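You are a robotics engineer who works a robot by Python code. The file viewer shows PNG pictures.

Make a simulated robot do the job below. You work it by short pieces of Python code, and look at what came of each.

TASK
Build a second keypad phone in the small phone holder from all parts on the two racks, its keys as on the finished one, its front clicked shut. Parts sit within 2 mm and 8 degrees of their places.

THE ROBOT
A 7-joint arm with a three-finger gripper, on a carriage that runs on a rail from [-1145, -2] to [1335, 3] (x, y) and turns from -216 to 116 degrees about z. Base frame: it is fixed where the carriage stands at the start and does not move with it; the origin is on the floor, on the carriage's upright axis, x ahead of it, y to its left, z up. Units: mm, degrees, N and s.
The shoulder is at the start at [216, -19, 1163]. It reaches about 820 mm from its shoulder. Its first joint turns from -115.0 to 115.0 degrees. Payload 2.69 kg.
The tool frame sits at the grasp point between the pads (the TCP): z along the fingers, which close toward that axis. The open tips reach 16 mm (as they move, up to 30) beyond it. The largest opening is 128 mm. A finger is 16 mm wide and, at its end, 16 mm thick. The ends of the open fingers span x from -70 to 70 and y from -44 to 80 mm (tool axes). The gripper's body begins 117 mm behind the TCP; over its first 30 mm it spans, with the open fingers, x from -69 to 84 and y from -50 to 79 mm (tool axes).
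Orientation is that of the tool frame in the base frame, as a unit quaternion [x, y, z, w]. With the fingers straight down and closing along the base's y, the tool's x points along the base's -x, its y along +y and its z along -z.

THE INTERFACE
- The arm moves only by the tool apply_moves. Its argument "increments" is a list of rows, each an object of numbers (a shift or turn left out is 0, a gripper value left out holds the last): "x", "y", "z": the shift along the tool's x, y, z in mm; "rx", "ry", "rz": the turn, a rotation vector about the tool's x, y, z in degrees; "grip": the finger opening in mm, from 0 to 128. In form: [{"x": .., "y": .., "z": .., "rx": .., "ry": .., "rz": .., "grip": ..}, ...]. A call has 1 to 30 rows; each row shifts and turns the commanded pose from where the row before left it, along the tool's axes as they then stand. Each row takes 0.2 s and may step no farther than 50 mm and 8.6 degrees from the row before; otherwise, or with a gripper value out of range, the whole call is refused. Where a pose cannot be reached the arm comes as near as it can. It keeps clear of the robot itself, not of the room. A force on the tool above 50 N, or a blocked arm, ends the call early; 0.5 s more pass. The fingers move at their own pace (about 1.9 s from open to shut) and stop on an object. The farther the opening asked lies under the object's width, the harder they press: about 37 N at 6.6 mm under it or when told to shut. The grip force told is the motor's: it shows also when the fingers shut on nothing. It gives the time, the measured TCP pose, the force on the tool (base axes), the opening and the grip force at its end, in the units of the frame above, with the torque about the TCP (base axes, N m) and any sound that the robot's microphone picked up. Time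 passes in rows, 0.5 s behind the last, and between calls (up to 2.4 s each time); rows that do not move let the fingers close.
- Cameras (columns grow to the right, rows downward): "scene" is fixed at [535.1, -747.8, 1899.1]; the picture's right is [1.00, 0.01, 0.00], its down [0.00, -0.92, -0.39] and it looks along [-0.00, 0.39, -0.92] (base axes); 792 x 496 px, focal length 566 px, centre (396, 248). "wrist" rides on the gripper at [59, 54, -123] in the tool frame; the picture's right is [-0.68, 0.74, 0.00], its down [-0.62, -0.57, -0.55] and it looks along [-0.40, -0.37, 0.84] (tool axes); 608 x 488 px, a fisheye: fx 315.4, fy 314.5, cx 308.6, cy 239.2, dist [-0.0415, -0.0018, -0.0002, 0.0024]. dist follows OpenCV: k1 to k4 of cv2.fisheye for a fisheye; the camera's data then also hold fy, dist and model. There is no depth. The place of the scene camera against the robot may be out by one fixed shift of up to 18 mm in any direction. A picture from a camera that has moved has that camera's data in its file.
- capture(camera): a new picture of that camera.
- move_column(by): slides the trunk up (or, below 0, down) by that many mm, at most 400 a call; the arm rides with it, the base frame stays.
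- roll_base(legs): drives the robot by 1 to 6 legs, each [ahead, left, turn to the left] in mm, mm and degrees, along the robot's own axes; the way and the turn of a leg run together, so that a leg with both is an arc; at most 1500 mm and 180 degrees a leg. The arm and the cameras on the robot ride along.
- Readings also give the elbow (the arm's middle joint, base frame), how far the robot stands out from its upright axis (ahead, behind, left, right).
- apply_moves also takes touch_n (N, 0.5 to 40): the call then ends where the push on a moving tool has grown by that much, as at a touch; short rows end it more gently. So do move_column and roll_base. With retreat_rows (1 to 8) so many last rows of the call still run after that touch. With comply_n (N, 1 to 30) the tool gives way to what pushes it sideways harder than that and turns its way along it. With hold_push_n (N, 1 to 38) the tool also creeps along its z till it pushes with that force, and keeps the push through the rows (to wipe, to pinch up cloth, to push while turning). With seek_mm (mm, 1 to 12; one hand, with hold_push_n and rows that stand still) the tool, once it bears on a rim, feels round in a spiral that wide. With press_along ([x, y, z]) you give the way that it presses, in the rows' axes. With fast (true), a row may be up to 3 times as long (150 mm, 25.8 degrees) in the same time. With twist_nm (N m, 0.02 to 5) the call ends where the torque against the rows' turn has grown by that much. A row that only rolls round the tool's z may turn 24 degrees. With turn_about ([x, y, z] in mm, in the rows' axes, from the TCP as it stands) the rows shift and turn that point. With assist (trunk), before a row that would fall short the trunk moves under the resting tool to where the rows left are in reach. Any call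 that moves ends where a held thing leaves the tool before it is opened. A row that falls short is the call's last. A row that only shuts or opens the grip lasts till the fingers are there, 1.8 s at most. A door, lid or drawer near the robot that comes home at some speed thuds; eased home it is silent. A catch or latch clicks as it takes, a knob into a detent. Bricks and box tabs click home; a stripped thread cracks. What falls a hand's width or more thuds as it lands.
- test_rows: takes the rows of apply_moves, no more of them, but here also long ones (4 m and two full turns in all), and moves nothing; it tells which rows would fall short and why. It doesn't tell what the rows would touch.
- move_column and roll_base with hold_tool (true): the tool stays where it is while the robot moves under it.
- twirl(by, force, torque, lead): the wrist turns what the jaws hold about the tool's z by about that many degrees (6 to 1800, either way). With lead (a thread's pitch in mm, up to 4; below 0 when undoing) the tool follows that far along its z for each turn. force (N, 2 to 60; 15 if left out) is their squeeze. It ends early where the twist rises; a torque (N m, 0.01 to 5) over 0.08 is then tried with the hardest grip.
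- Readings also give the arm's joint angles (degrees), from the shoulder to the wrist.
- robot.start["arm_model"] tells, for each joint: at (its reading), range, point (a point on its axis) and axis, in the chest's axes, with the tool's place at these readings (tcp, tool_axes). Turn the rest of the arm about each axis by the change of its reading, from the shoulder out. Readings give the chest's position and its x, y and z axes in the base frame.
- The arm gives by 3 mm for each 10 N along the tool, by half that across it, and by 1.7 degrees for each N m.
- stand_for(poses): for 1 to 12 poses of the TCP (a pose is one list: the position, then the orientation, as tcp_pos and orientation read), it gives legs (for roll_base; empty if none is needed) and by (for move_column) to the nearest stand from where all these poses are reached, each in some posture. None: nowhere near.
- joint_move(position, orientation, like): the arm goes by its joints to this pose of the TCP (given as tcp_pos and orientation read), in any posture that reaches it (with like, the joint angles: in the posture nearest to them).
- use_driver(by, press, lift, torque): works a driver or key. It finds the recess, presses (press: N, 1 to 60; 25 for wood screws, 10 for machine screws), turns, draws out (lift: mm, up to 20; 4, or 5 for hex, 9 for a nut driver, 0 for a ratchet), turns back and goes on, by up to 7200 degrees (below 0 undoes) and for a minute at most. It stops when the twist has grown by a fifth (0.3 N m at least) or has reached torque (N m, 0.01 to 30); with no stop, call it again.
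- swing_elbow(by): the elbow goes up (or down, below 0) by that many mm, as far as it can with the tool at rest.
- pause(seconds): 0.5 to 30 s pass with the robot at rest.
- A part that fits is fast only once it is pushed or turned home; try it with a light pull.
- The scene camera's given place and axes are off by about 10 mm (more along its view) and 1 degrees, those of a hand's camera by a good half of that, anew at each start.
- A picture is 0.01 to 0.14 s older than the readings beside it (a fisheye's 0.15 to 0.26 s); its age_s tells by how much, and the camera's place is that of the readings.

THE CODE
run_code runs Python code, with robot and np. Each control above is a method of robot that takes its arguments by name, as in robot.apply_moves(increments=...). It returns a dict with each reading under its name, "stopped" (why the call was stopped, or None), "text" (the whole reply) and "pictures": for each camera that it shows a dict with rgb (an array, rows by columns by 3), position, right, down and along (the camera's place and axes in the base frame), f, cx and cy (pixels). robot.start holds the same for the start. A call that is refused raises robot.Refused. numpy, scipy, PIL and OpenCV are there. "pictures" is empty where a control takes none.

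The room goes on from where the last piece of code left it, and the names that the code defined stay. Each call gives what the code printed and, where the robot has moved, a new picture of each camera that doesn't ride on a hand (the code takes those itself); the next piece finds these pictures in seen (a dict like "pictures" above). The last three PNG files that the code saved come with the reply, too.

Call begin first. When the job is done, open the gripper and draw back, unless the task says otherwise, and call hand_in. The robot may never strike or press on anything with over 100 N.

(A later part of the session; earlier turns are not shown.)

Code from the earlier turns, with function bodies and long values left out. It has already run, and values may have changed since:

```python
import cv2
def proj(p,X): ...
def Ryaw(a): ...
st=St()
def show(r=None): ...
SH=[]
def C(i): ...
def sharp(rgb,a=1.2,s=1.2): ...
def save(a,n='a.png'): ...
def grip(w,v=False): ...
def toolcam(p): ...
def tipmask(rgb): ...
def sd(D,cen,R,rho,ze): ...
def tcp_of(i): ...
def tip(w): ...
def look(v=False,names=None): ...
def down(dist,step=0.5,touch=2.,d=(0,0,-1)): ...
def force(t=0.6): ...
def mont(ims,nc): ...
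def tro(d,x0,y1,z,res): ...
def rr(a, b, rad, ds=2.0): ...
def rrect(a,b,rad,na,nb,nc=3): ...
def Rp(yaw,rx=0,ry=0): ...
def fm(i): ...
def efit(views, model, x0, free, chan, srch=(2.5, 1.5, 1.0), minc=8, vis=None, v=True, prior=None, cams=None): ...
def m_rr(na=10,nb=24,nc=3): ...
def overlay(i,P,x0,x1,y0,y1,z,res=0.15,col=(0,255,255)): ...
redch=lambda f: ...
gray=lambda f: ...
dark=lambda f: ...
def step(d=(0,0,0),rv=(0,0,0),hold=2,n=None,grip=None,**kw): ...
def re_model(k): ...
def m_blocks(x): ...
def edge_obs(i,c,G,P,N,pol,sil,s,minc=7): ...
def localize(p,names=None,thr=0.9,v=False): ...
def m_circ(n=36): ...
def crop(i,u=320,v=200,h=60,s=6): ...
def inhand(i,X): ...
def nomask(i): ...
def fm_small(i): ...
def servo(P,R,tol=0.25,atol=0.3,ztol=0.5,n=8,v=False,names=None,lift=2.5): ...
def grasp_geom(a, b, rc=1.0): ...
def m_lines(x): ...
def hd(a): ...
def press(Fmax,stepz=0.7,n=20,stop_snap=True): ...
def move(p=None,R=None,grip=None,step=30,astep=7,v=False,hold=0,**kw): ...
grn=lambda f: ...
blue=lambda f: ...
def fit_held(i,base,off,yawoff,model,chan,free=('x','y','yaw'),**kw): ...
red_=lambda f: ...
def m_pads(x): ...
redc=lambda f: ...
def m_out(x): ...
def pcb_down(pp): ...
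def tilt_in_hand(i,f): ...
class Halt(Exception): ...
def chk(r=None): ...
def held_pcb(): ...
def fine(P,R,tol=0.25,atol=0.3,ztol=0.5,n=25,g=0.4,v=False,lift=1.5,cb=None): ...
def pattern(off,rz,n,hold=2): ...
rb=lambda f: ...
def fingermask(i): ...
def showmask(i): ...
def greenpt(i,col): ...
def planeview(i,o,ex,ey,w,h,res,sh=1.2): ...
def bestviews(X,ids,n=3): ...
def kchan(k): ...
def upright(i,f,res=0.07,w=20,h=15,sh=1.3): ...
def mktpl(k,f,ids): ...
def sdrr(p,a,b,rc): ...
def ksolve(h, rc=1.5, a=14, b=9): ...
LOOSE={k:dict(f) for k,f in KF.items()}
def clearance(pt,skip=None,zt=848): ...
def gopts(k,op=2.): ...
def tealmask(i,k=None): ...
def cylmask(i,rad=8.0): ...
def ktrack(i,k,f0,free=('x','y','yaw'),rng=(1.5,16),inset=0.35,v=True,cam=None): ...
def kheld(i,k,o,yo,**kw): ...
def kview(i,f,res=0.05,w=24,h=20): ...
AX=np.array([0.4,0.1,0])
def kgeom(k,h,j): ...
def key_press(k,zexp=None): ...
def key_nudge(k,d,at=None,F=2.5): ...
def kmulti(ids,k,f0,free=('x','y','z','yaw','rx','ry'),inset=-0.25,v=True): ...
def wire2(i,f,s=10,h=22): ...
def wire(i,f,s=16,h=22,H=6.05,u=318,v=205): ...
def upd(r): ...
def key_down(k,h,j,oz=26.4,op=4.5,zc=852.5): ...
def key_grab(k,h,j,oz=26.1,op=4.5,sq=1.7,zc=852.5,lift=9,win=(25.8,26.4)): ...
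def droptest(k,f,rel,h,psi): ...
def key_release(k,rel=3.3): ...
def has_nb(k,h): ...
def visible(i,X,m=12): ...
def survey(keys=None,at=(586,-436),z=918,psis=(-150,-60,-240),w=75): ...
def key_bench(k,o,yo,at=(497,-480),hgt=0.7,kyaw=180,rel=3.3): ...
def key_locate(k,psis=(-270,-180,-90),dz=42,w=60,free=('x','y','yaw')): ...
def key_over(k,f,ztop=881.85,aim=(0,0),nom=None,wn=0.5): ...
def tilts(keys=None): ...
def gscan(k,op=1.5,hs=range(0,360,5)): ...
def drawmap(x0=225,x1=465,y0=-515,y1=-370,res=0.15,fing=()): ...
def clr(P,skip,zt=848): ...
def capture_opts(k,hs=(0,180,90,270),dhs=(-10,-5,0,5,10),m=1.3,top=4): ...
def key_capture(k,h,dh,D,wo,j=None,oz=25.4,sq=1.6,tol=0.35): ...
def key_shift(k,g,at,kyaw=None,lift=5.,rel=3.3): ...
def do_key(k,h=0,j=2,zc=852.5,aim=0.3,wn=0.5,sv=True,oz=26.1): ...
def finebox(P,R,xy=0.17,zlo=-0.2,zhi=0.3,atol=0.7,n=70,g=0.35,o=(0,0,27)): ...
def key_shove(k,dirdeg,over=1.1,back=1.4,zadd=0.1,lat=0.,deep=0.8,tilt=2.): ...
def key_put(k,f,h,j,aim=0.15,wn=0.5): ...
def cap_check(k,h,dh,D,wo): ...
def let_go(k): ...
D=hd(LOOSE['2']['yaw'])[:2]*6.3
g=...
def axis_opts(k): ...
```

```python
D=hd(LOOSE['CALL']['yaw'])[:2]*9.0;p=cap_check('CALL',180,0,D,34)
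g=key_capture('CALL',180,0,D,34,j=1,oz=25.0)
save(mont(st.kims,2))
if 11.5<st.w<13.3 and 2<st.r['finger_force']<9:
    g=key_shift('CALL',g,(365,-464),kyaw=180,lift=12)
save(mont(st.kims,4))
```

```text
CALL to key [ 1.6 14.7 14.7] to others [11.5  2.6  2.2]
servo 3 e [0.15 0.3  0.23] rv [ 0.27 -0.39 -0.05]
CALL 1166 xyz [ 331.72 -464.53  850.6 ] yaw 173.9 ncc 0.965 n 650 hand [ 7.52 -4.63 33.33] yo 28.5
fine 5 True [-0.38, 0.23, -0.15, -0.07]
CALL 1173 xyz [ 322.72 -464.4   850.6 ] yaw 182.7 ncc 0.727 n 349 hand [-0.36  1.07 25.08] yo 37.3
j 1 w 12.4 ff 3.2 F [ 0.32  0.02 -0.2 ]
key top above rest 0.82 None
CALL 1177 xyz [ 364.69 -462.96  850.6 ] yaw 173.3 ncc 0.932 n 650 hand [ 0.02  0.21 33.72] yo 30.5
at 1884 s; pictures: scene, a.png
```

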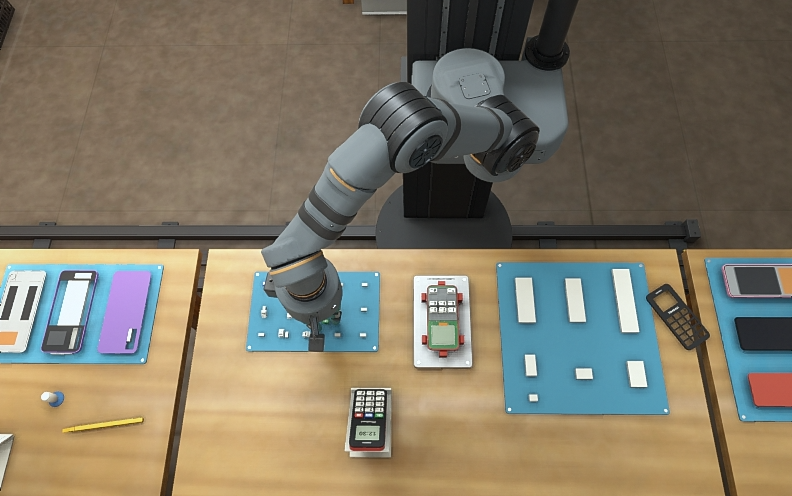

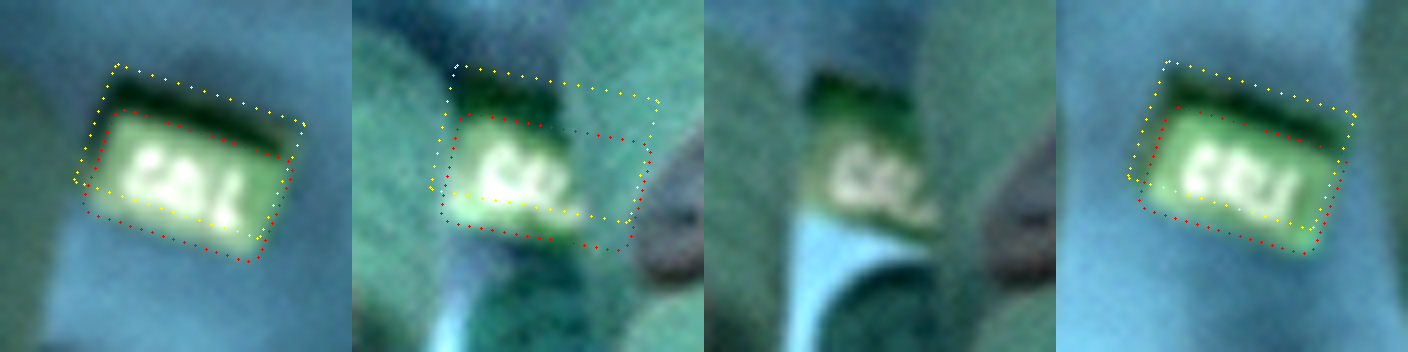

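```python
axis_opts('8')
D=hd(LOOSE['8']['yaw']+180)[:2]*7.5;p=cap_check('8',0,0,D,31)
```

```text
8 0 [-5.4, -4.4, -3.4, -2.4, -1.5, -0.5, 0.5, 1.4, 1.2, 1.1, 0.9, 0.7, 0.6]
8 180 [-9.2, -8.2, -7.2, -6.3, -5.3, -4.3, -3.3, -2.9, -4.0, -5.1, -6.1, -7.2, -7.9]
8 to key [ 1.6 12.3 12.3] to others [1.3 8.2 2. ]
at 1884 s; pictures: none, as the robot has not moved
```

```python
g=key_capture('8',0,0,D,31,j=2,oz=25.0)
save(mont(st.kims,2))
if 11.5<st.w<13.3 and 2<st.r['finger_force']<9:
    g=key_shift('8',g,(317,-459),lift=6.5)
save(mont(st.kims,4));print(gopts('8'))
```

```text
servo 5 e [-0.13  0.43  0.57] rv [0.19 0.04 0.07]
8 1183 xyz [ 297.04 -451.64  850.6 ] yaw 190.5 ncc 0.955 n 650 hand [-5.23 -3.88 32.92] yo -29.4
fine 6 True [-0.34, 0.24, 0.12, 0.08]
8 1191 xyz [ 304.84 -450.56  850.6 ] yaw 191.4 ncc 0.822 n 513 hand [ 1.03  0.32 24.78] yo -28.4
j 2 w 12.3 ff 4.8 F [-0.13  0.18  0.  ]
key top above rest -0.22 stopped in row 13: the force on the tool changed by as much as was asked; the commanded pose now lies on the row's line, as far along as the tool got
8 1195 xyz [ 317.51 -457.19  850.6 ] yaw -171.7 ncc 0.934 n 650 hand [ 1.45  1.06 33.27] yo -31.6
{90: np.float64(-2.9), 270: np.float64(8.7), 0: np.float64(4.2), 180: np.float64(1.3)}
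at 1914 s; pictures: scene, a.png
```

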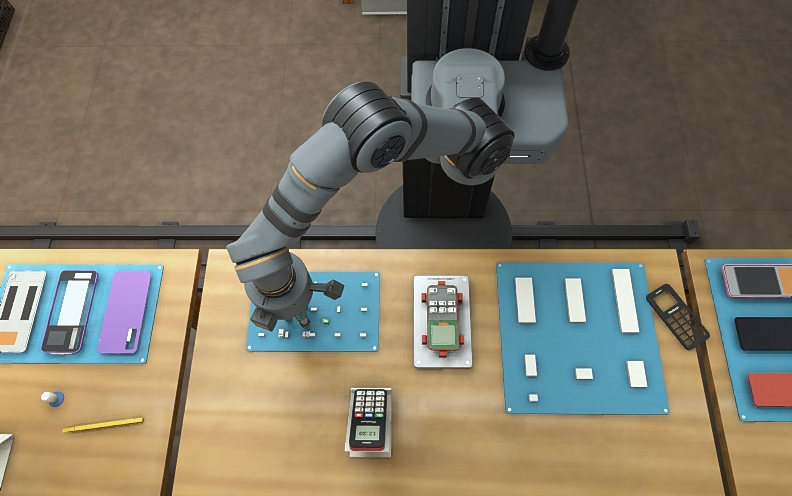

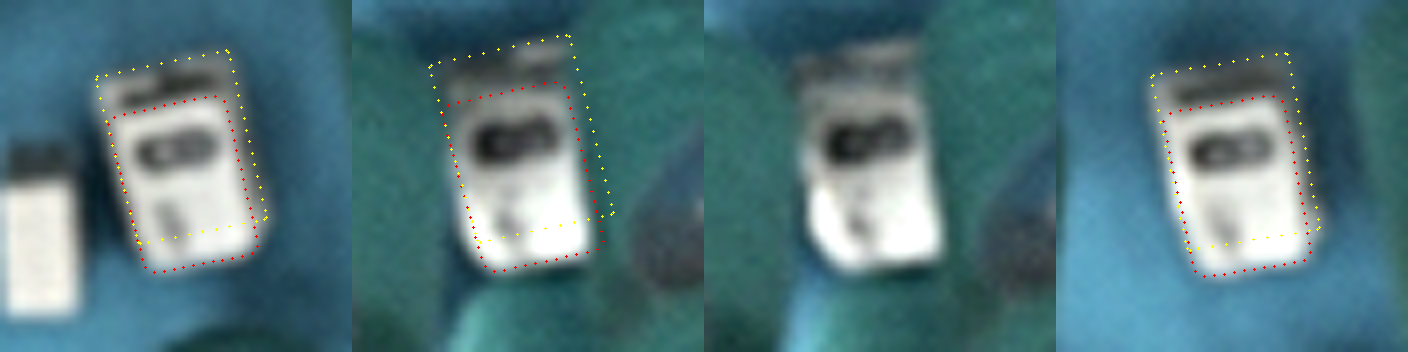

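```python
out=do_key('8',aim=0.6,oz=26.15)
```

```text
8 room 4.2
servo 2 e [0.31 0.27 0.56] rv [ 0.15  0.14 -0.21]
fine 8 True [-0.5, 0.06, 0.16, -0.25]
w 12.4 ff 4.3 closed [ 0.95  0.36 25.92] -27.3 ncc 0.82
8 1209 xyz [ 316.73 -456.92  859.52] yaw -168.7 ncc 0.828 n 502 hand [ 0.92  0.42 25.92] yo -27.3
neighbours ['*', '4', '5', '2'] ztop 882.0266494212893
servo 1 e [ 0.2  -0.48  0.26] rv [ 0.08  0.02 -0.19]
8 1211 xyz [ 585.1  -423.43  884.77] yaw -180.9 ncc 0.925 n 505 hand [ 0.96  0.45 25.92] yo -30.0
finebox 4 True [-0.1  -0.03  0.26] [ 0.1  -0.16  0.5 ]
8 1216 xyz [ 585.18 -423.97  882.28] yaw -181.0 ncc 0.921 n 502 hand [ 0.93  0.5  25.92] yo -30.1
err meas [-0.66 -0.2 ] -1.1 blend [ -0.69  -0.04 882.28]
8 1218 xyz [ 586.13 -423.75  879.75] yaw 179.4 ncc 0.968 n 650 hand [ 1.92  1.88 35.76] yo -30.2
landed err [0.29 0.02] -0.7
3     3 d [-0.02 -0.09  0.14] dyaw -1.4 ncc 0.89
1     3 d [ 0.15 -0.24  0.12] dyaw -0.6 ncc 0.95
#     3 d [0.05 0.16 0.07] dyaw 1.2 ncc 0.90
6     3 d [-0.18 -0.03  0.06] dyaw 0.0 ncc 0.89
*     3 d [0.07 0.15 0.17] dyaw -0.5 ncc 0.93
4     3 d [-0.26 -0.06  0.24] dyaw 0.4 ncc 0.94
5     3 d [ 0.2  -0.29  0.03] dyaw -1.4 ncc 0.94
2     3 d [-0.04  0.03  0.13] dyaw 0.3 ncc 0.92
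8     3 d [0.11 0.08 0.2 ] dyaw -1.7 ncc 0.95
at 1954 s; pictures: scene, a.png, b.png
```

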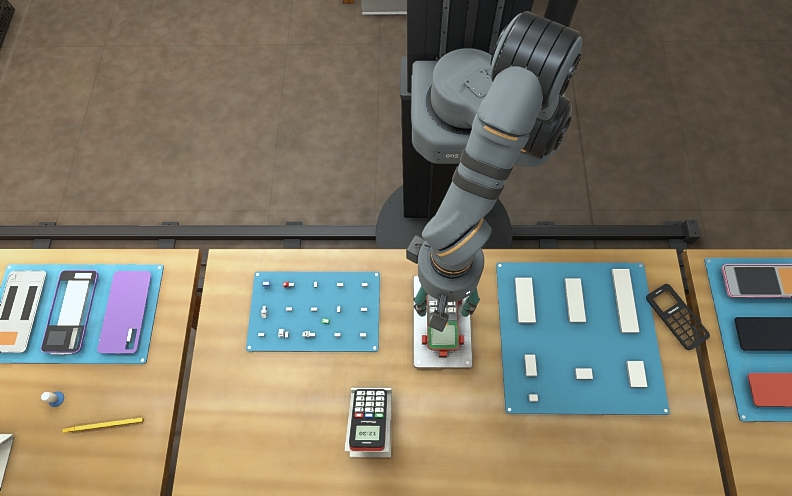

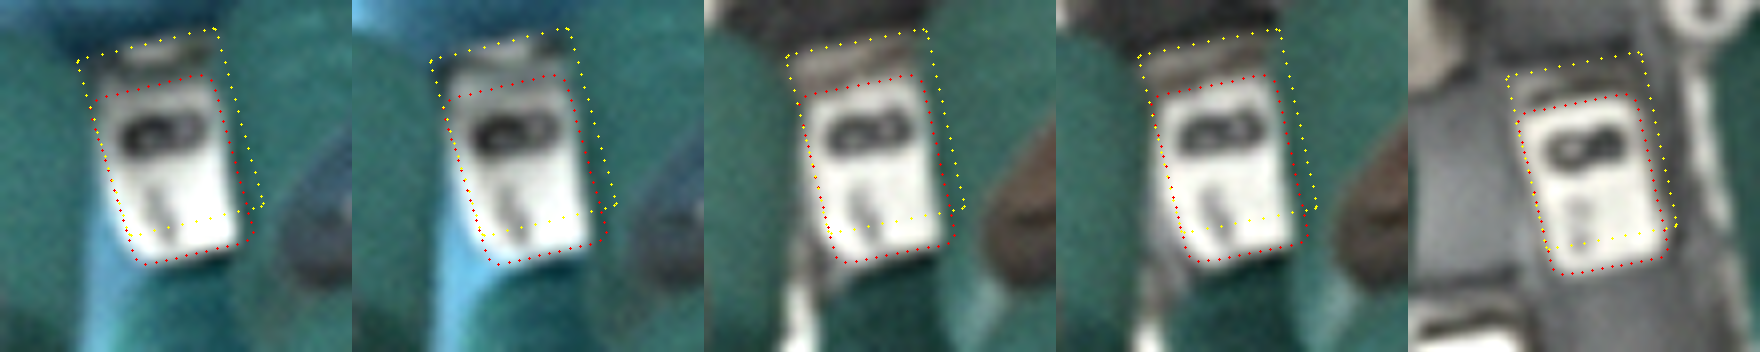

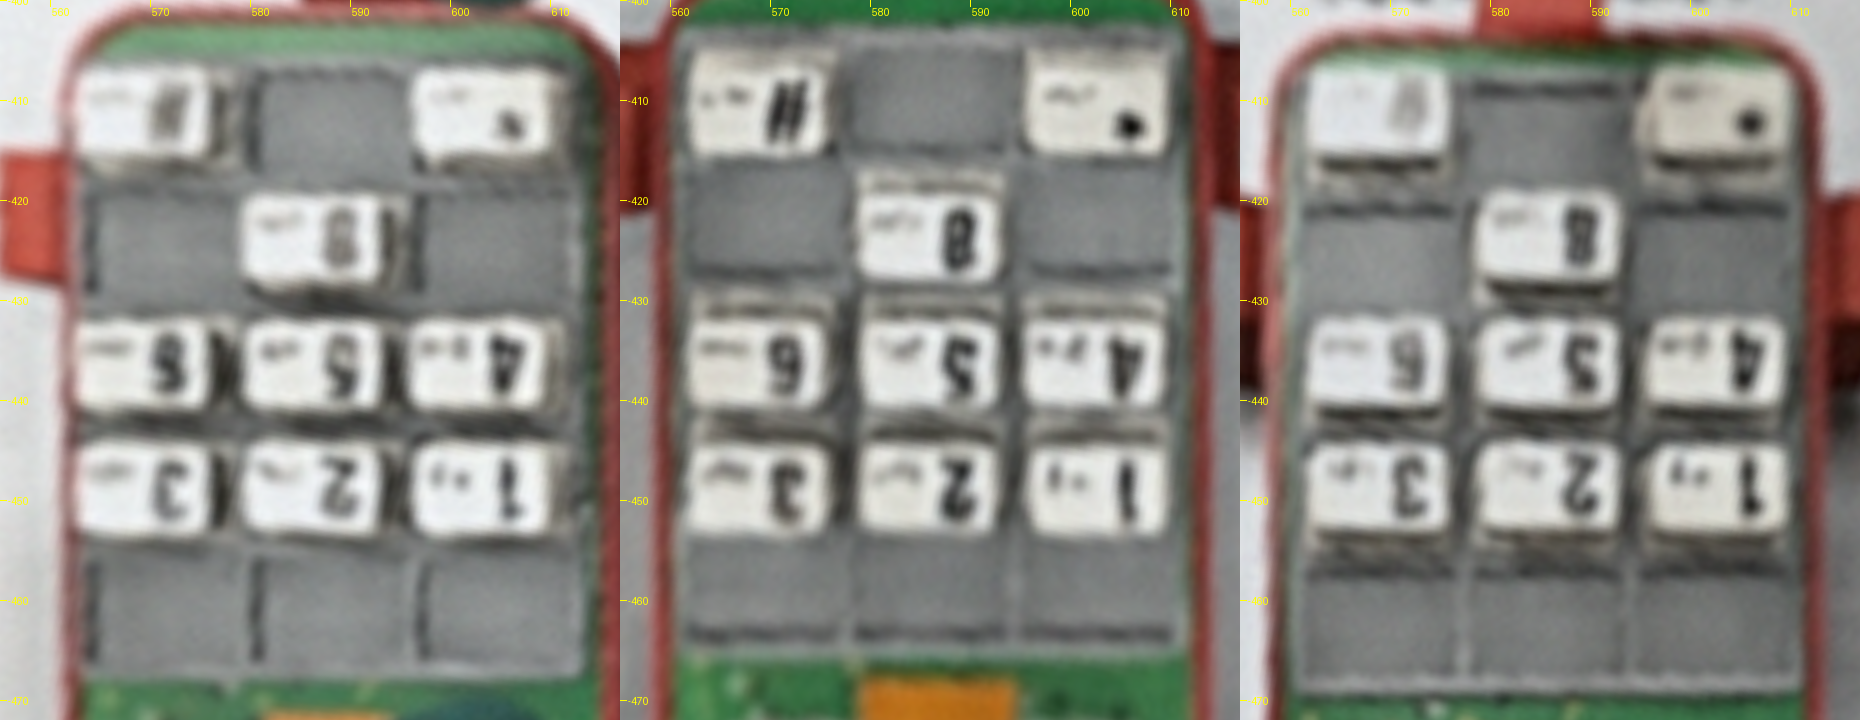

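```python
D=np.array([-0.95,4.7]);p=cap_check('0',180,0,D,25.5)
g=key_capture('0',180,0,D,25.5,j=2,oz=25.0,tol=0.2)
save(mont(st.kims,2))
```

```text
0 to key [1.7 7.3 8.7] to others [ 1.   1.5 10.4]
servo 5 e [-0.12  0.13  0.06] rv [ 0.05 -0.12  0.31]
0 1227 xyz [ 281.45 -486.73  850.6 ] yaw 91.2 ncc 0.975 n 650 hand [-3.34 -1.09 33.11] yo 149.9
fine 12 True [-0.18, 0.27, -0.19, 0.27]
0 1241 xyz [ 280.97 -482.51  850.6 ] yaw 92.4 ncc 0.951 n 475 hand [ 0.75  0.64 25.3 ] yo 151.0
j 2 w 11.9 ff 1.8 F [ 0.24  0.27 -0.08]
at 1981 s; pictures: scene, a.png
```

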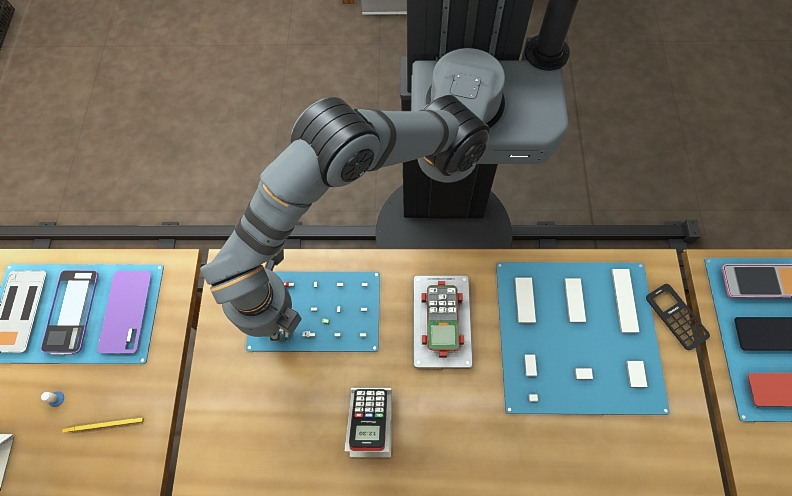

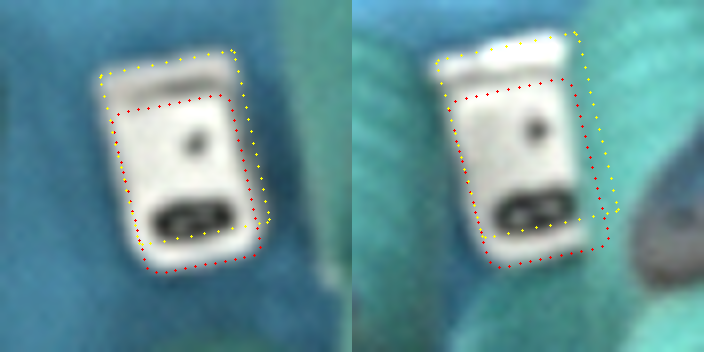

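```python
g=key_shift('0',g,(274,-467),lift=6.5)
save(mont(st.kims,4),'c.png')
out=do_key('0',aim=0.6,oz=26.15)
```

```text
key top above rest 0.80 None
0 1245 xyz [ 273.78 -464.36  850.6 ] yaw 94.0 ncc 0.947 n 650 hand [ 1.13  0.68 35.27] yo 152.6
0 room 5.9
servo 1 e [-0.42 -0.24  0.1 ] rv [-0.24 -0.13 -0.02]
fine 3 True [0.26, 0.22, -0.06, -0.08]
w 12.0 ff 0.8 closed [ 0.07  2.32 26.05] -7.1 ncc 0.45
fine 1 True [-0.06, -0.47, 0.06, -1.17]
w 11.0 ff 0.1 closed [ 0.61  0.39 27.45] -26.2 ncc 0.81
fine 4 True [0.37, -0.26, -0.14, 0.92]
w 12.5 ff 3.4 closed [ 1.31  0.17 26.22] -26.4 ncc 0.69
0 1264 xyz [ 274.04 -465.14  859.27] yaw 102.9 ncc 0.786 n 491 hand [ 1.05  0.68 26.22] yo -21.2
Traceback (most recent call last):
  File "code132", line 4, in <module>
    out=do_key('0',aim=0.6,oz=26.15)
  File "code116", line 5, in do_key
    f=key_grab(k,h,j,oz=oz,op=4.5,sq=1.5,zc=zc,win=(25.9,26.35));st.f=f
  File "code91", line 18, in key_grab
    if st.r['finger_force']<1.5 or f2['ncc']<0.6 or np.linalg.norm(f2['o']-f1['o'])>0.4: raise Halt('grip?')
                                                                                         ^^^^^^^^^^^^^^^^^^^
Halt: grip?
at 2014 s; pictures: scene, c.png
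```

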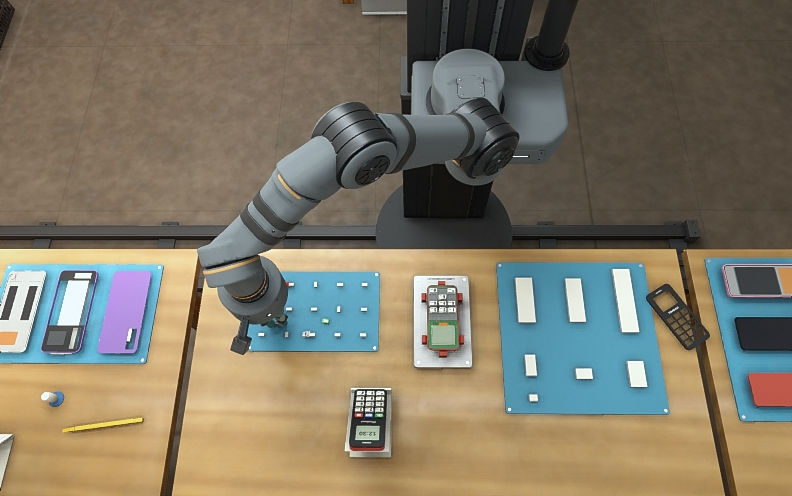

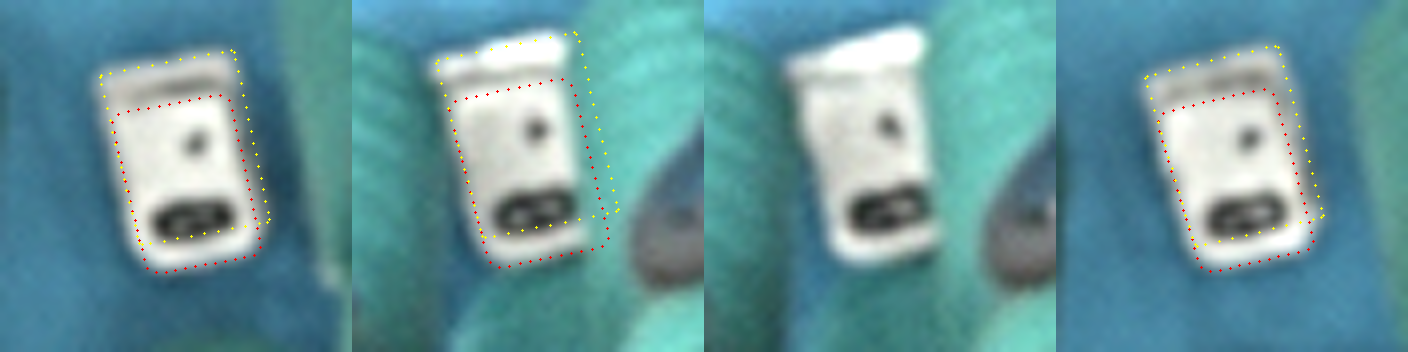

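```python
force(0.5);i=look(v=True);show()
save(mont(st.kims+[wire(i,None,s=8)],4))
for q in range(1246,1265): print(q,SH[q]['tp'].round(2),tcp_of(q)[0].round(2),SH[q]['w'])
```

```text
loc 1265 80 ['k2', 'k3'] [-1.81 -0.26  0.01 -0.29 -0.37  0.05] mad 0.09
t 2014.1 p [ 276.2 -466.   885.4] yaw 124.1 z [-0.004, 0.005, -1.0] w 12.5 ff 3.5 F [-0.1, -1.1, -0.5] q [-3.2, 58.2, 45.2, 78.3, -18.5, 66.1, 72.7] stop None
   > mean force: [-0.2, 0.22, 0.08]
1246 [ 273.8 -464.2  895.7] [ 273.8  -462.37  893.72] 17.8
1247 [ 274.  -464.5  882.8] [ 274.02 -463.11  882.67] 17.8
1248 [ 272.3 -464.5  879.4] [ 273.24 -462.75  878.5 ] 17.8
1249 [ 274.2 -463.9  877.1] [ 274.59 -462.71  877.13] 17.8
1250 [ 273.9 -464.7  875.9] [ 273.09 -463.64  875.64] 17.8
1251 [ 273.5 -464.9  876.8] [ 273.34 -463.57  876.81] 17.8
1252 [ 273.5 -464.9  876.8] [ 273.28 -463.48  876.65] 12.0
1253 [ 273.5 -464.9  876.8] [ 273.3  -463.49  876.64] 16.9
1254 [ 273.5 -464.9  876.8] [ 273.33 -463.53  876.73] 16.9
1255 [ 274.7 -463.9  877.2] [ 273.94 -463.51  876.69] 16.9
1256 [ 274.3 -464.4  877.6] [ 274.41 -463.66  878.05] 11.0
1257 [ 274.3 -464.4  877.6] [ 274.41 -463.7   878.05] 16.8
1258 [ 274.3 -464.4  877.6] [ 274.41 -463.69  878.03] 16.8
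1259 [ 274.1 -463.5  876.6] [ 273.17 -463.59  876.5 ] 16.8
1260 [ 274.2 -463.7  876.5] [ 273.41 -463.69  876.54] 16.8
1261 [ 274.9 -464.7  876.6] [ 274.43 -462.69  876.87] 16.8
1262 [ 274.8 -464.6  876.6] [ 273.88 -463.2   876.89] 16.8
1263 [ 274.8 -464.6  876.7] [ 274.05 -463.12  876.83] 12.5
1264 [ 276.1 -466.1  885.5] [ 274.01 -463.93  885.5 ] 12.5
at 2014 s; pictures: scene, a.png
```

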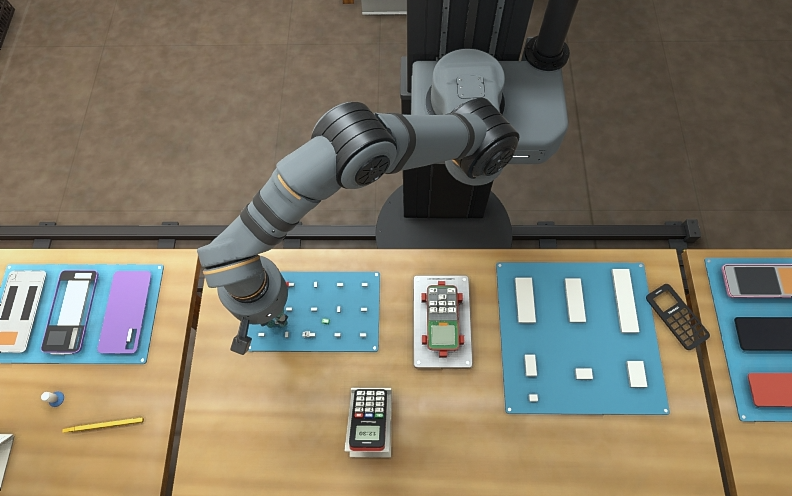

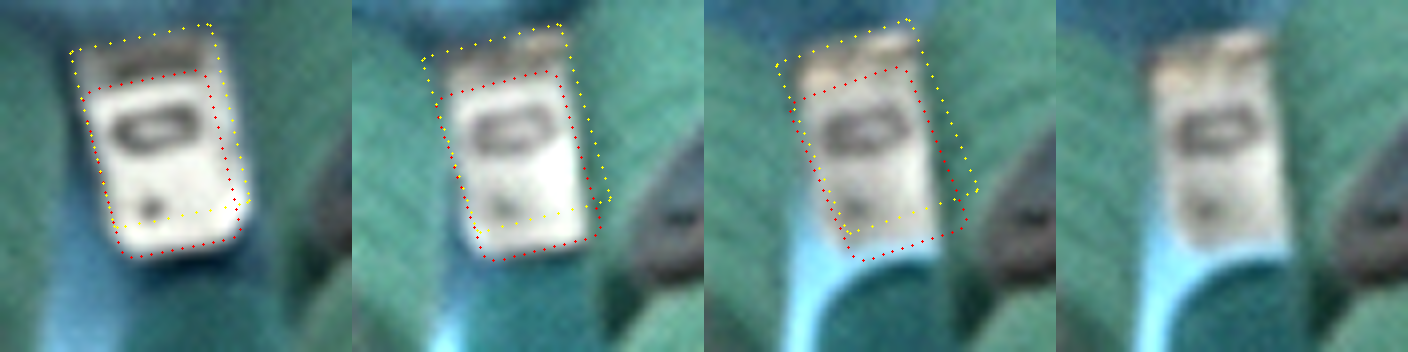

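```python
r=down(st.vp[2]-(850.6+26.2+0.8),step=0.5,touch=1.5);force(0.5);i=look();print(st.vp,r['stopped'])
ims=[wire(i,None,s=8)]
grip(st.gcmd+3.3);force(0.5);step((0,0,9),n=5);grip(26);force(0.5);j=look()
g=ktrack(j,'0',dict(x=274,y=-465,z=850.6,yaw=95),rng=(2.5,16));ims.append(wire2(j,g,s=8))
LOOSE['0']=dict(x=g['x'],y=g['y'],z=850.6,yaw=g['yaw']%360)
save(mont(ims,2))
save(mont(key_locate('0',psis=(-60,-150,-240)),3),'b.png')
```

```text
[ 274.36 -464.11  877.46] None
0 1267 xyz [ 274.71 -464.97  850.6 ] yaw 92.5 ncc 0.938 n 650 hand [ 1.21  0.2  36.02] yo -31.6
0 {'x': 274.83, 'y': -464.86, 'z': 850.6, 'yaw': 92.31, 'rx': 0.0, 'ry': 0.0, 'ncc': 0.96}
at 2036 s; pictures: scene, a.png, b.png
```

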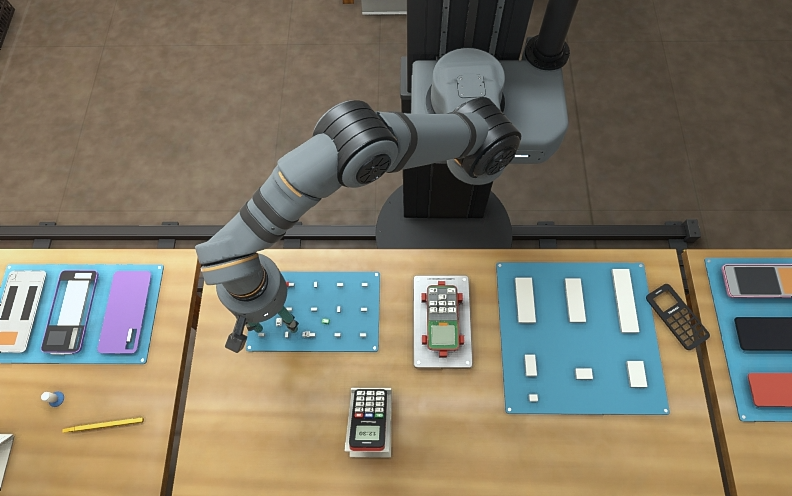

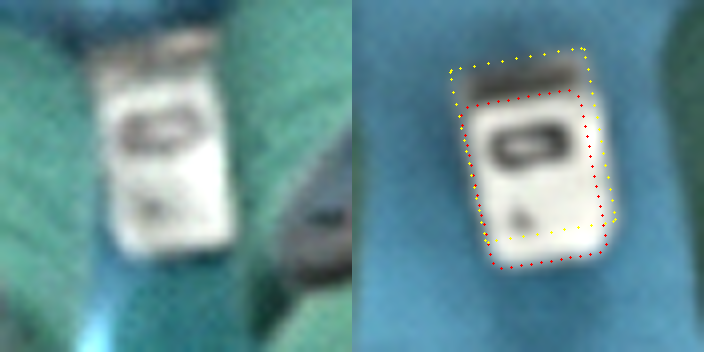

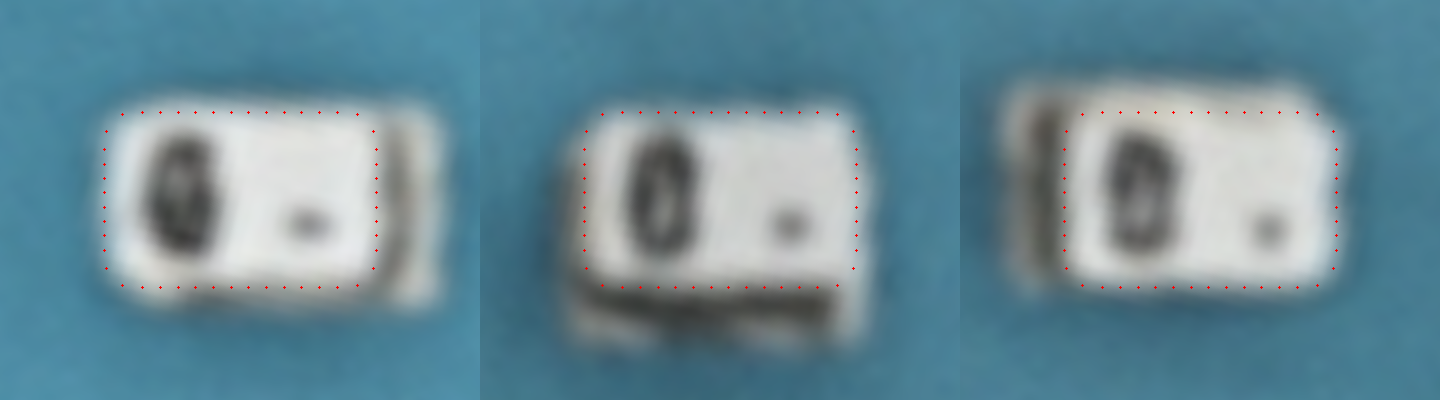

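```python
BIAS=0.4
def kgeom(k,h,j):
    f=LOOSE[k];w,c=ksolve(h);psi=f['yaw']+h-90-120*j
    cw=np.array([f['x'],f['y']])+Rp(f['yaw'])[:2,:2]@c-(Ryaw(psi)@AX)[:2]-hd(f['yaw']+h)[:2]*BIAS
    return cw,psi,w
out=do_key('0',aim=0.6,oz=26.1)
```

```text
0 room 4.9
servo 1 e [0.17 0.16 0.24] rv [-0.01 -0.09  0.04]
fine 1 True [0.16, 0.11, 0.0, 0.03]
w 12.5 ff 3.0 closed [ 1.13  0.17 25.92] -29.2 ncc 0.72
0 1276 xyz [ 274.86 -465.14  860.33] yaw 96.6 ncc 0.767 n 506 hand [ 0.96  0.48 25.92] yo -25.6
Traceback (most recent call last):
  File "code135", line 7, in <module>
    out=do_key('0',aim=0.6,oz=26.1)
  File "code116", line 6, in do_key
    if np.linalg.norm(f['o'][:2]-NOM[(h,j)][0])>0.5 or abs(f['yo']-NOM[(h,j)][1])>4: save(mont(st.kims,3));raise Halt('askew')
                                                                                                           ^^^^^^^^^^^^^^^^^^^
Halt: askew
at 2045 s; pictures: scene, a.png
```

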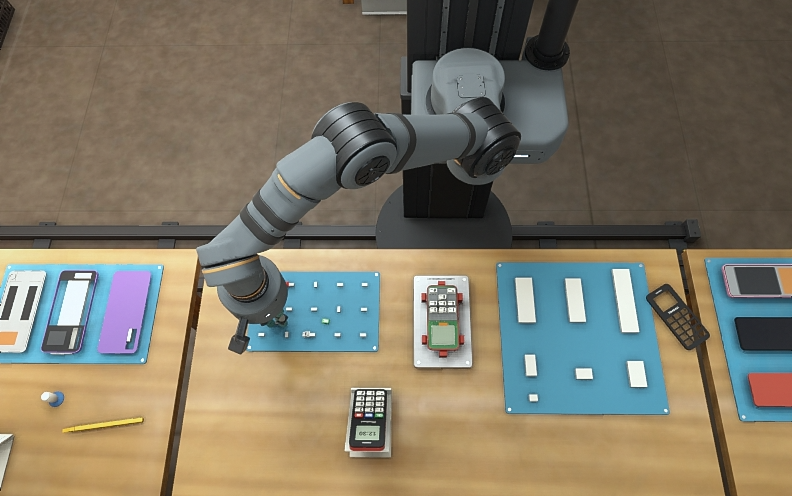

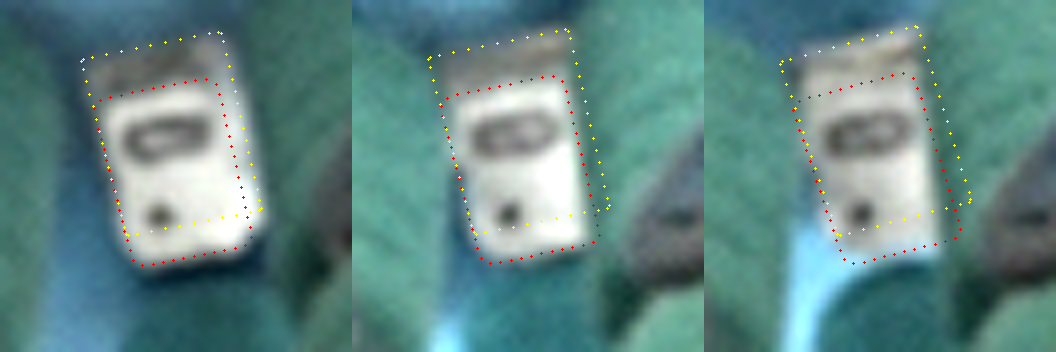

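```python
f=dict(st.f);f['o']=np.array([1.05,0.3,25.92]);f['yo']=-29.5
st.kims=[]
try: i,g=key_put('0',f,0,2,aim=0.6,wn=0.5)
finally: save(mont(st.kims,3))
out=survey()
```

```text
neighbours ['#', '5', '8'] ztop 882.0300000000001
servo 2 e [ 1.24 -0.13 -0.55] rv [ 0.09 -0.12 -0.09]
0 1279 xyz [ 584.1  -411.2   885.58] yaw -181.7 ncc 0.943 n 522 hand [ 1.17  0.38 25.92] yo -31.8
finebox 15 True [-0.14 -0.03 -0.16] [ 0.15 -0.07 -0.01]
0 1295 xyz [ 585.21 -411.25  881.87] yaw -181.6 ncc 0.940 n 525 hand [ 1.2   0.33 25.92] yo -32.2
err meas [-0.61  0.02] -1.7 blend [ -0.74  -0.02 881.87]
0 1297 xyz [ 586.31 -411.25  879.75] yaw 181.1 ncc 0.949 n 650 hand [ 1.88  1.23 35.25] yo -29.5
landed err [0.5  0.03] 1.0
3     3 d [-0.02 -0.11  0.15] dyaw -1.0 ncc 0.88
1     3 d [ 0.16 -0.25  0.12] dyaw -0.5 ncc 0.95
#     3 d [0.04 0.08 0.3 ] dyaw 0.8 ncc 0.89
6     3 d [-0.13  0.    0.21] dyaw 0.7 ncc 0.90
*     3 d [0.12 0.19 0.09] dyaw -0.9 ncc 0.93
4     3 d [-0.25 -0.08  0.18] dyaw 1.1 ncc 0.96
5     3 d [ 0.24 -0.25  0.15] dyaw -1.8 ncc 0.93
2     3 d [-0.05  0.01  0.11] dyaw 0.2 ncc 0.92
8     3 d [0.12 0.03 0.17] dyaw -1.7 ncc 0.94
0     3 d [0.36 0.05 0.19] dyaw 0.7 ncc 0.91
at 2083 s; pictures: scene, a.png, b.png
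```

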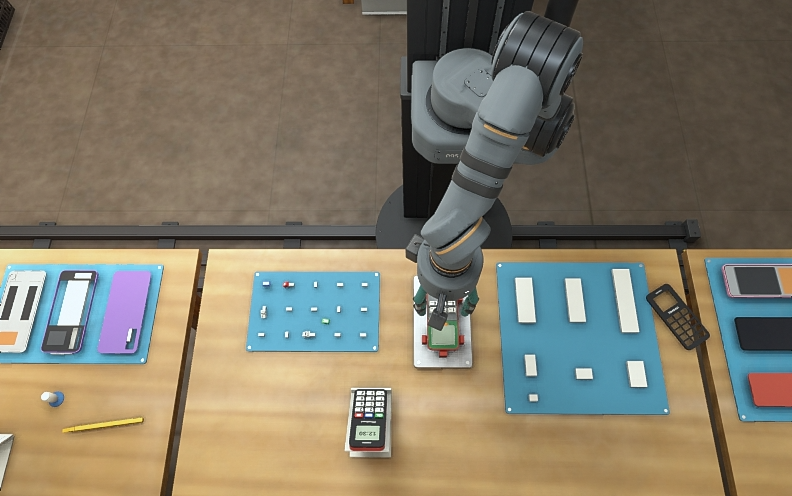

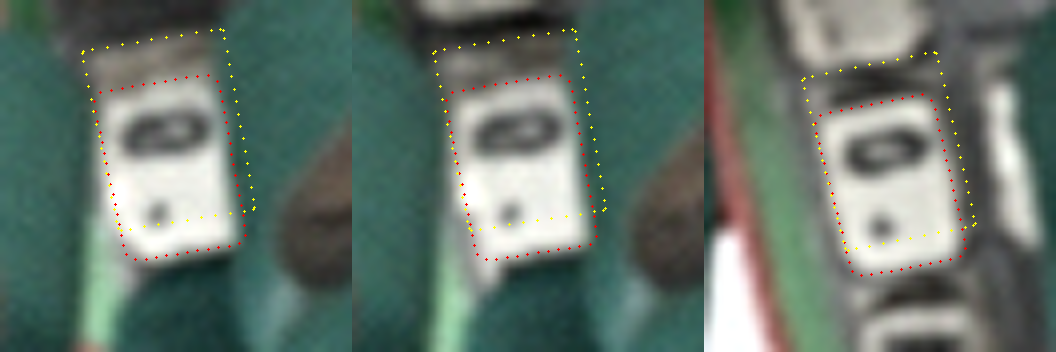

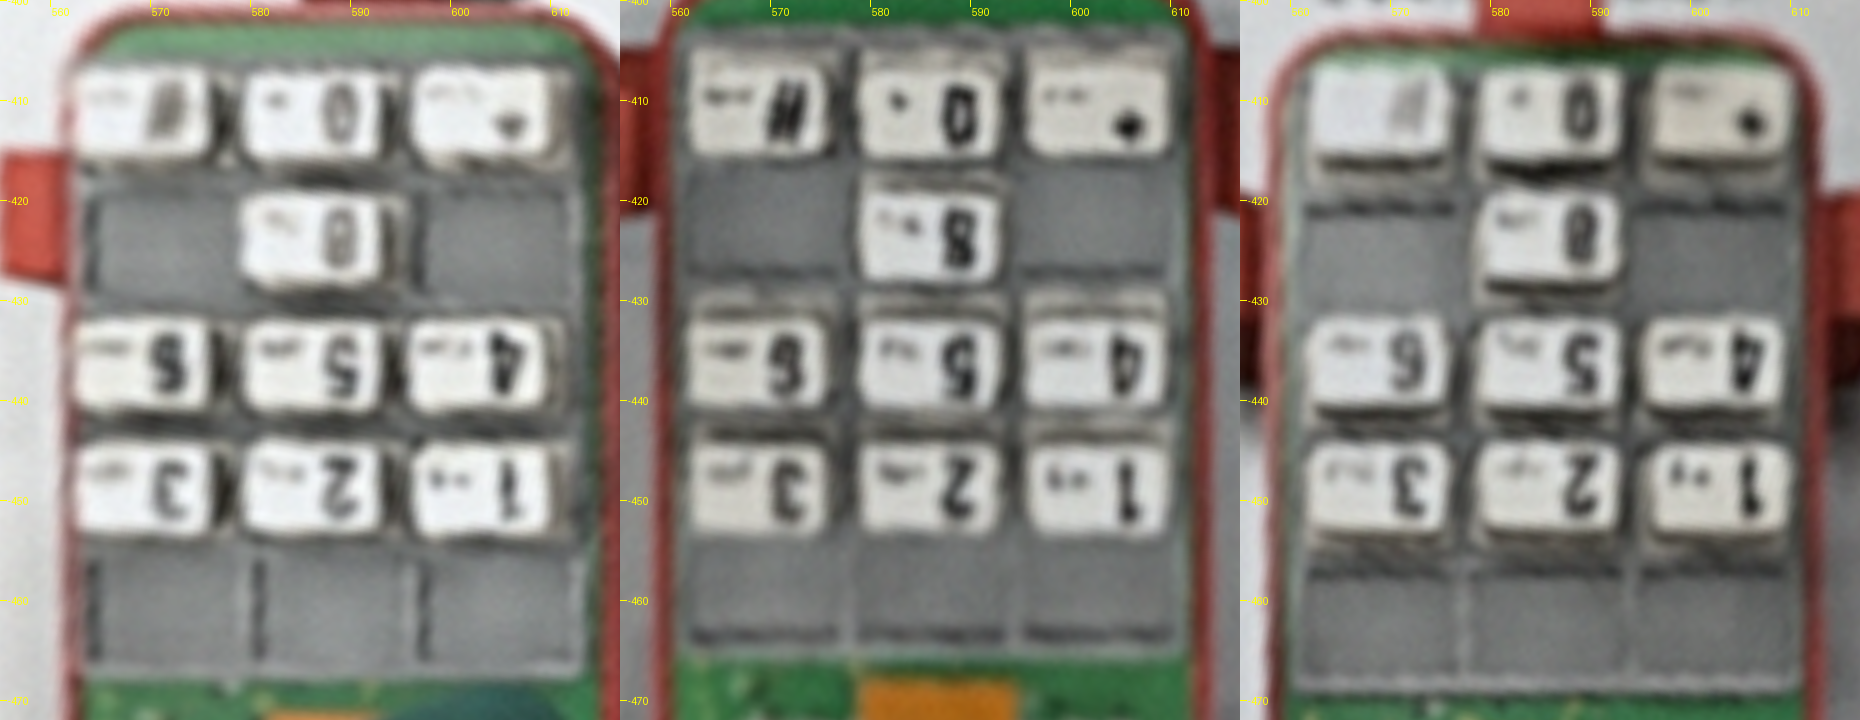

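```python
def ring(x,y,z,psis=(-270,-190,-110,-30),w=64):
    ids=[];zs=max(z,918 if st.p[0]>520 else 0)
    if st.p[2]<zs-2: move((st.p[0],st.p[1],zs))
    for n,psi in enumerate(psis):
        if n==0 and zs>z: move((x,y,zs),psi,grip=w);chk()
        move((x,y,z),psi,grip=w,hold=2);chk();force(0.5);ids.append(look())
    return ids
VM=ring(245,-390.5,897)
f=dict(x=244.9,y=-390.6,z=858.5,yaw=180)
save(mont([kview(i,f) for i in VM],4))
for i in VM: localize(i,v=True)
```

```text
loc 1301 69 ['k3'] [-0.35 -0.26  0.36  0.08 -0.06 -0.03] mad 0.10
loc 1302 65 ['k1', 'k3', 'k4'] [-0.26  0.2  -0.25  0.04 -0.02 -0.01] mad 0.10
loc 1303 61 ['k2', 'k4'] [ 0.64  0.68 -0.44  0.02 -0.08  0.02] mad 0.08
loc 1304 41 ['k3', 'k4'] [ 0.27  0.29 -0.77  0.09 -0.07 -0.06] mad 0.10
at 2097 s; pictures: scene, a.png
```

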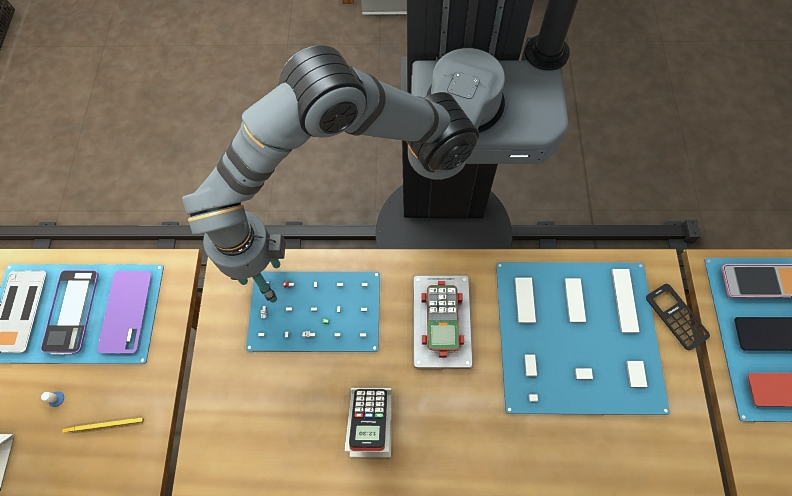

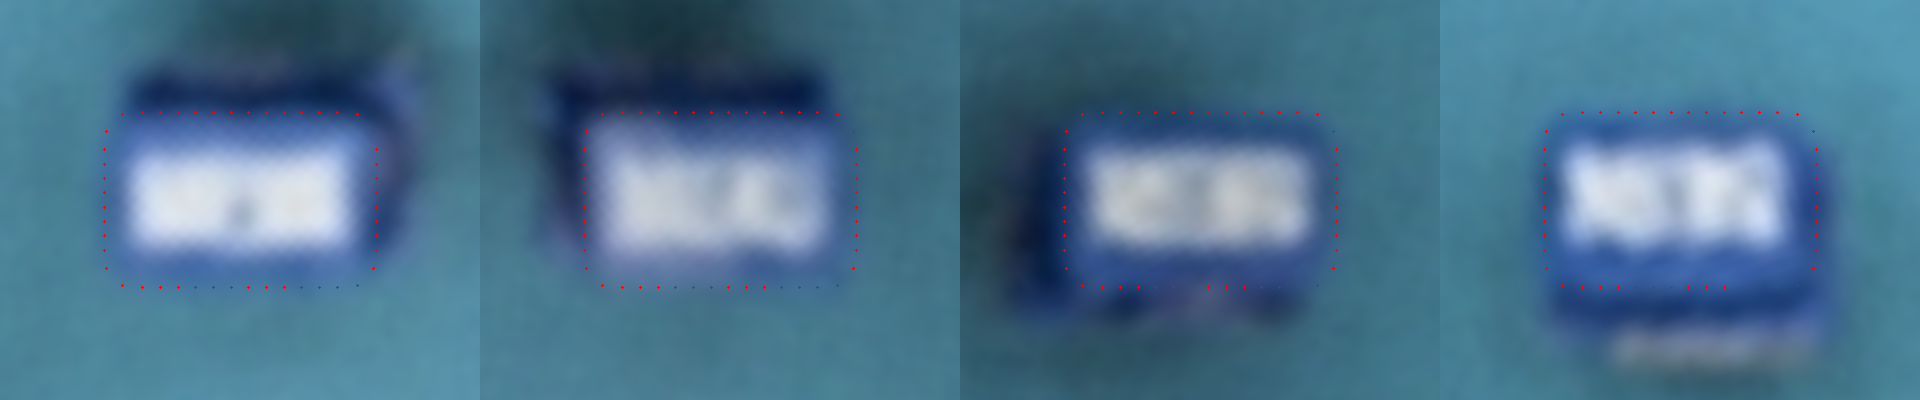

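```python
X=np.array([244.9,-390.6,858.6])
def allviews(X,ids,dmax=200,nrm=(0,0,1),cmin=0.7):
    out=[]
    for i in ids:
        c=C(i);d=c['position']-X;L=np.linalg.norm(d)
        if L>dmax or d@np.array(nrm)/L<cmin: continue
        u=proj(c,X)[0]
        if not(30<u[0]<578 and 30<u[1]<430) or np.hypot(u[0]-308,u[1]-239)>270: continue
        if fm(i)[int(u[1])-14:int(u[1])+15,int(u[0])-14:int(u[0])+15].any(): continue
        out.append((round(L),i))
    return sorted(out)
mv=allviews(X,range(len(SH)));print(len(mv),mv[:60])
pv=allviews(np.array([462,-635,905.]),range(len(SH)),dmax=260,cmin=0.3);print(len(pv),pv[:30])
import glob;print(glob.glob('/usr/share/fonts/**/*.ttf',recursive=True)[:20])
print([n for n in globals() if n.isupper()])
save(mont([cv2.resize(SH[i]['rgb'],None,fx=1,fy=1) for _,i in pv[:6]],3))
```

```text
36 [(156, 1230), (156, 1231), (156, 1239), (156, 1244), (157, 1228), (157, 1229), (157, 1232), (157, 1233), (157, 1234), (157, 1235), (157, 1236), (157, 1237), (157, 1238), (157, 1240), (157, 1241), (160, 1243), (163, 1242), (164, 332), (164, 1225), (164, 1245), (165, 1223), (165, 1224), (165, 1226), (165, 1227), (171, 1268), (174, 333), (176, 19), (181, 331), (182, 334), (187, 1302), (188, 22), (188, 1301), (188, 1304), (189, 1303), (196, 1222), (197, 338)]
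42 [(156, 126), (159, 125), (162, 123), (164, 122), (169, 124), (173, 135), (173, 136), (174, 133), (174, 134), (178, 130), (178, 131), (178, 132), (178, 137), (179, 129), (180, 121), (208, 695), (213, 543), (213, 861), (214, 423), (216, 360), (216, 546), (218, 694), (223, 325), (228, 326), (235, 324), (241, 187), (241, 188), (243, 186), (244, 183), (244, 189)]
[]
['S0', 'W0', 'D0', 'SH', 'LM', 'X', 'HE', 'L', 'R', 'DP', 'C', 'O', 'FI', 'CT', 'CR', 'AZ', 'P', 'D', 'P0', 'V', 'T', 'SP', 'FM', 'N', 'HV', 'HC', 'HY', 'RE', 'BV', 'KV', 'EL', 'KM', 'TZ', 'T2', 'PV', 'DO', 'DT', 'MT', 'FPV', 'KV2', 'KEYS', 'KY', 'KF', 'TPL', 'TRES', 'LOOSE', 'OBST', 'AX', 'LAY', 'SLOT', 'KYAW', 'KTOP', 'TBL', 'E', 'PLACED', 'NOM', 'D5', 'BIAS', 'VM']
at 2097 s; pictures: a.png
```

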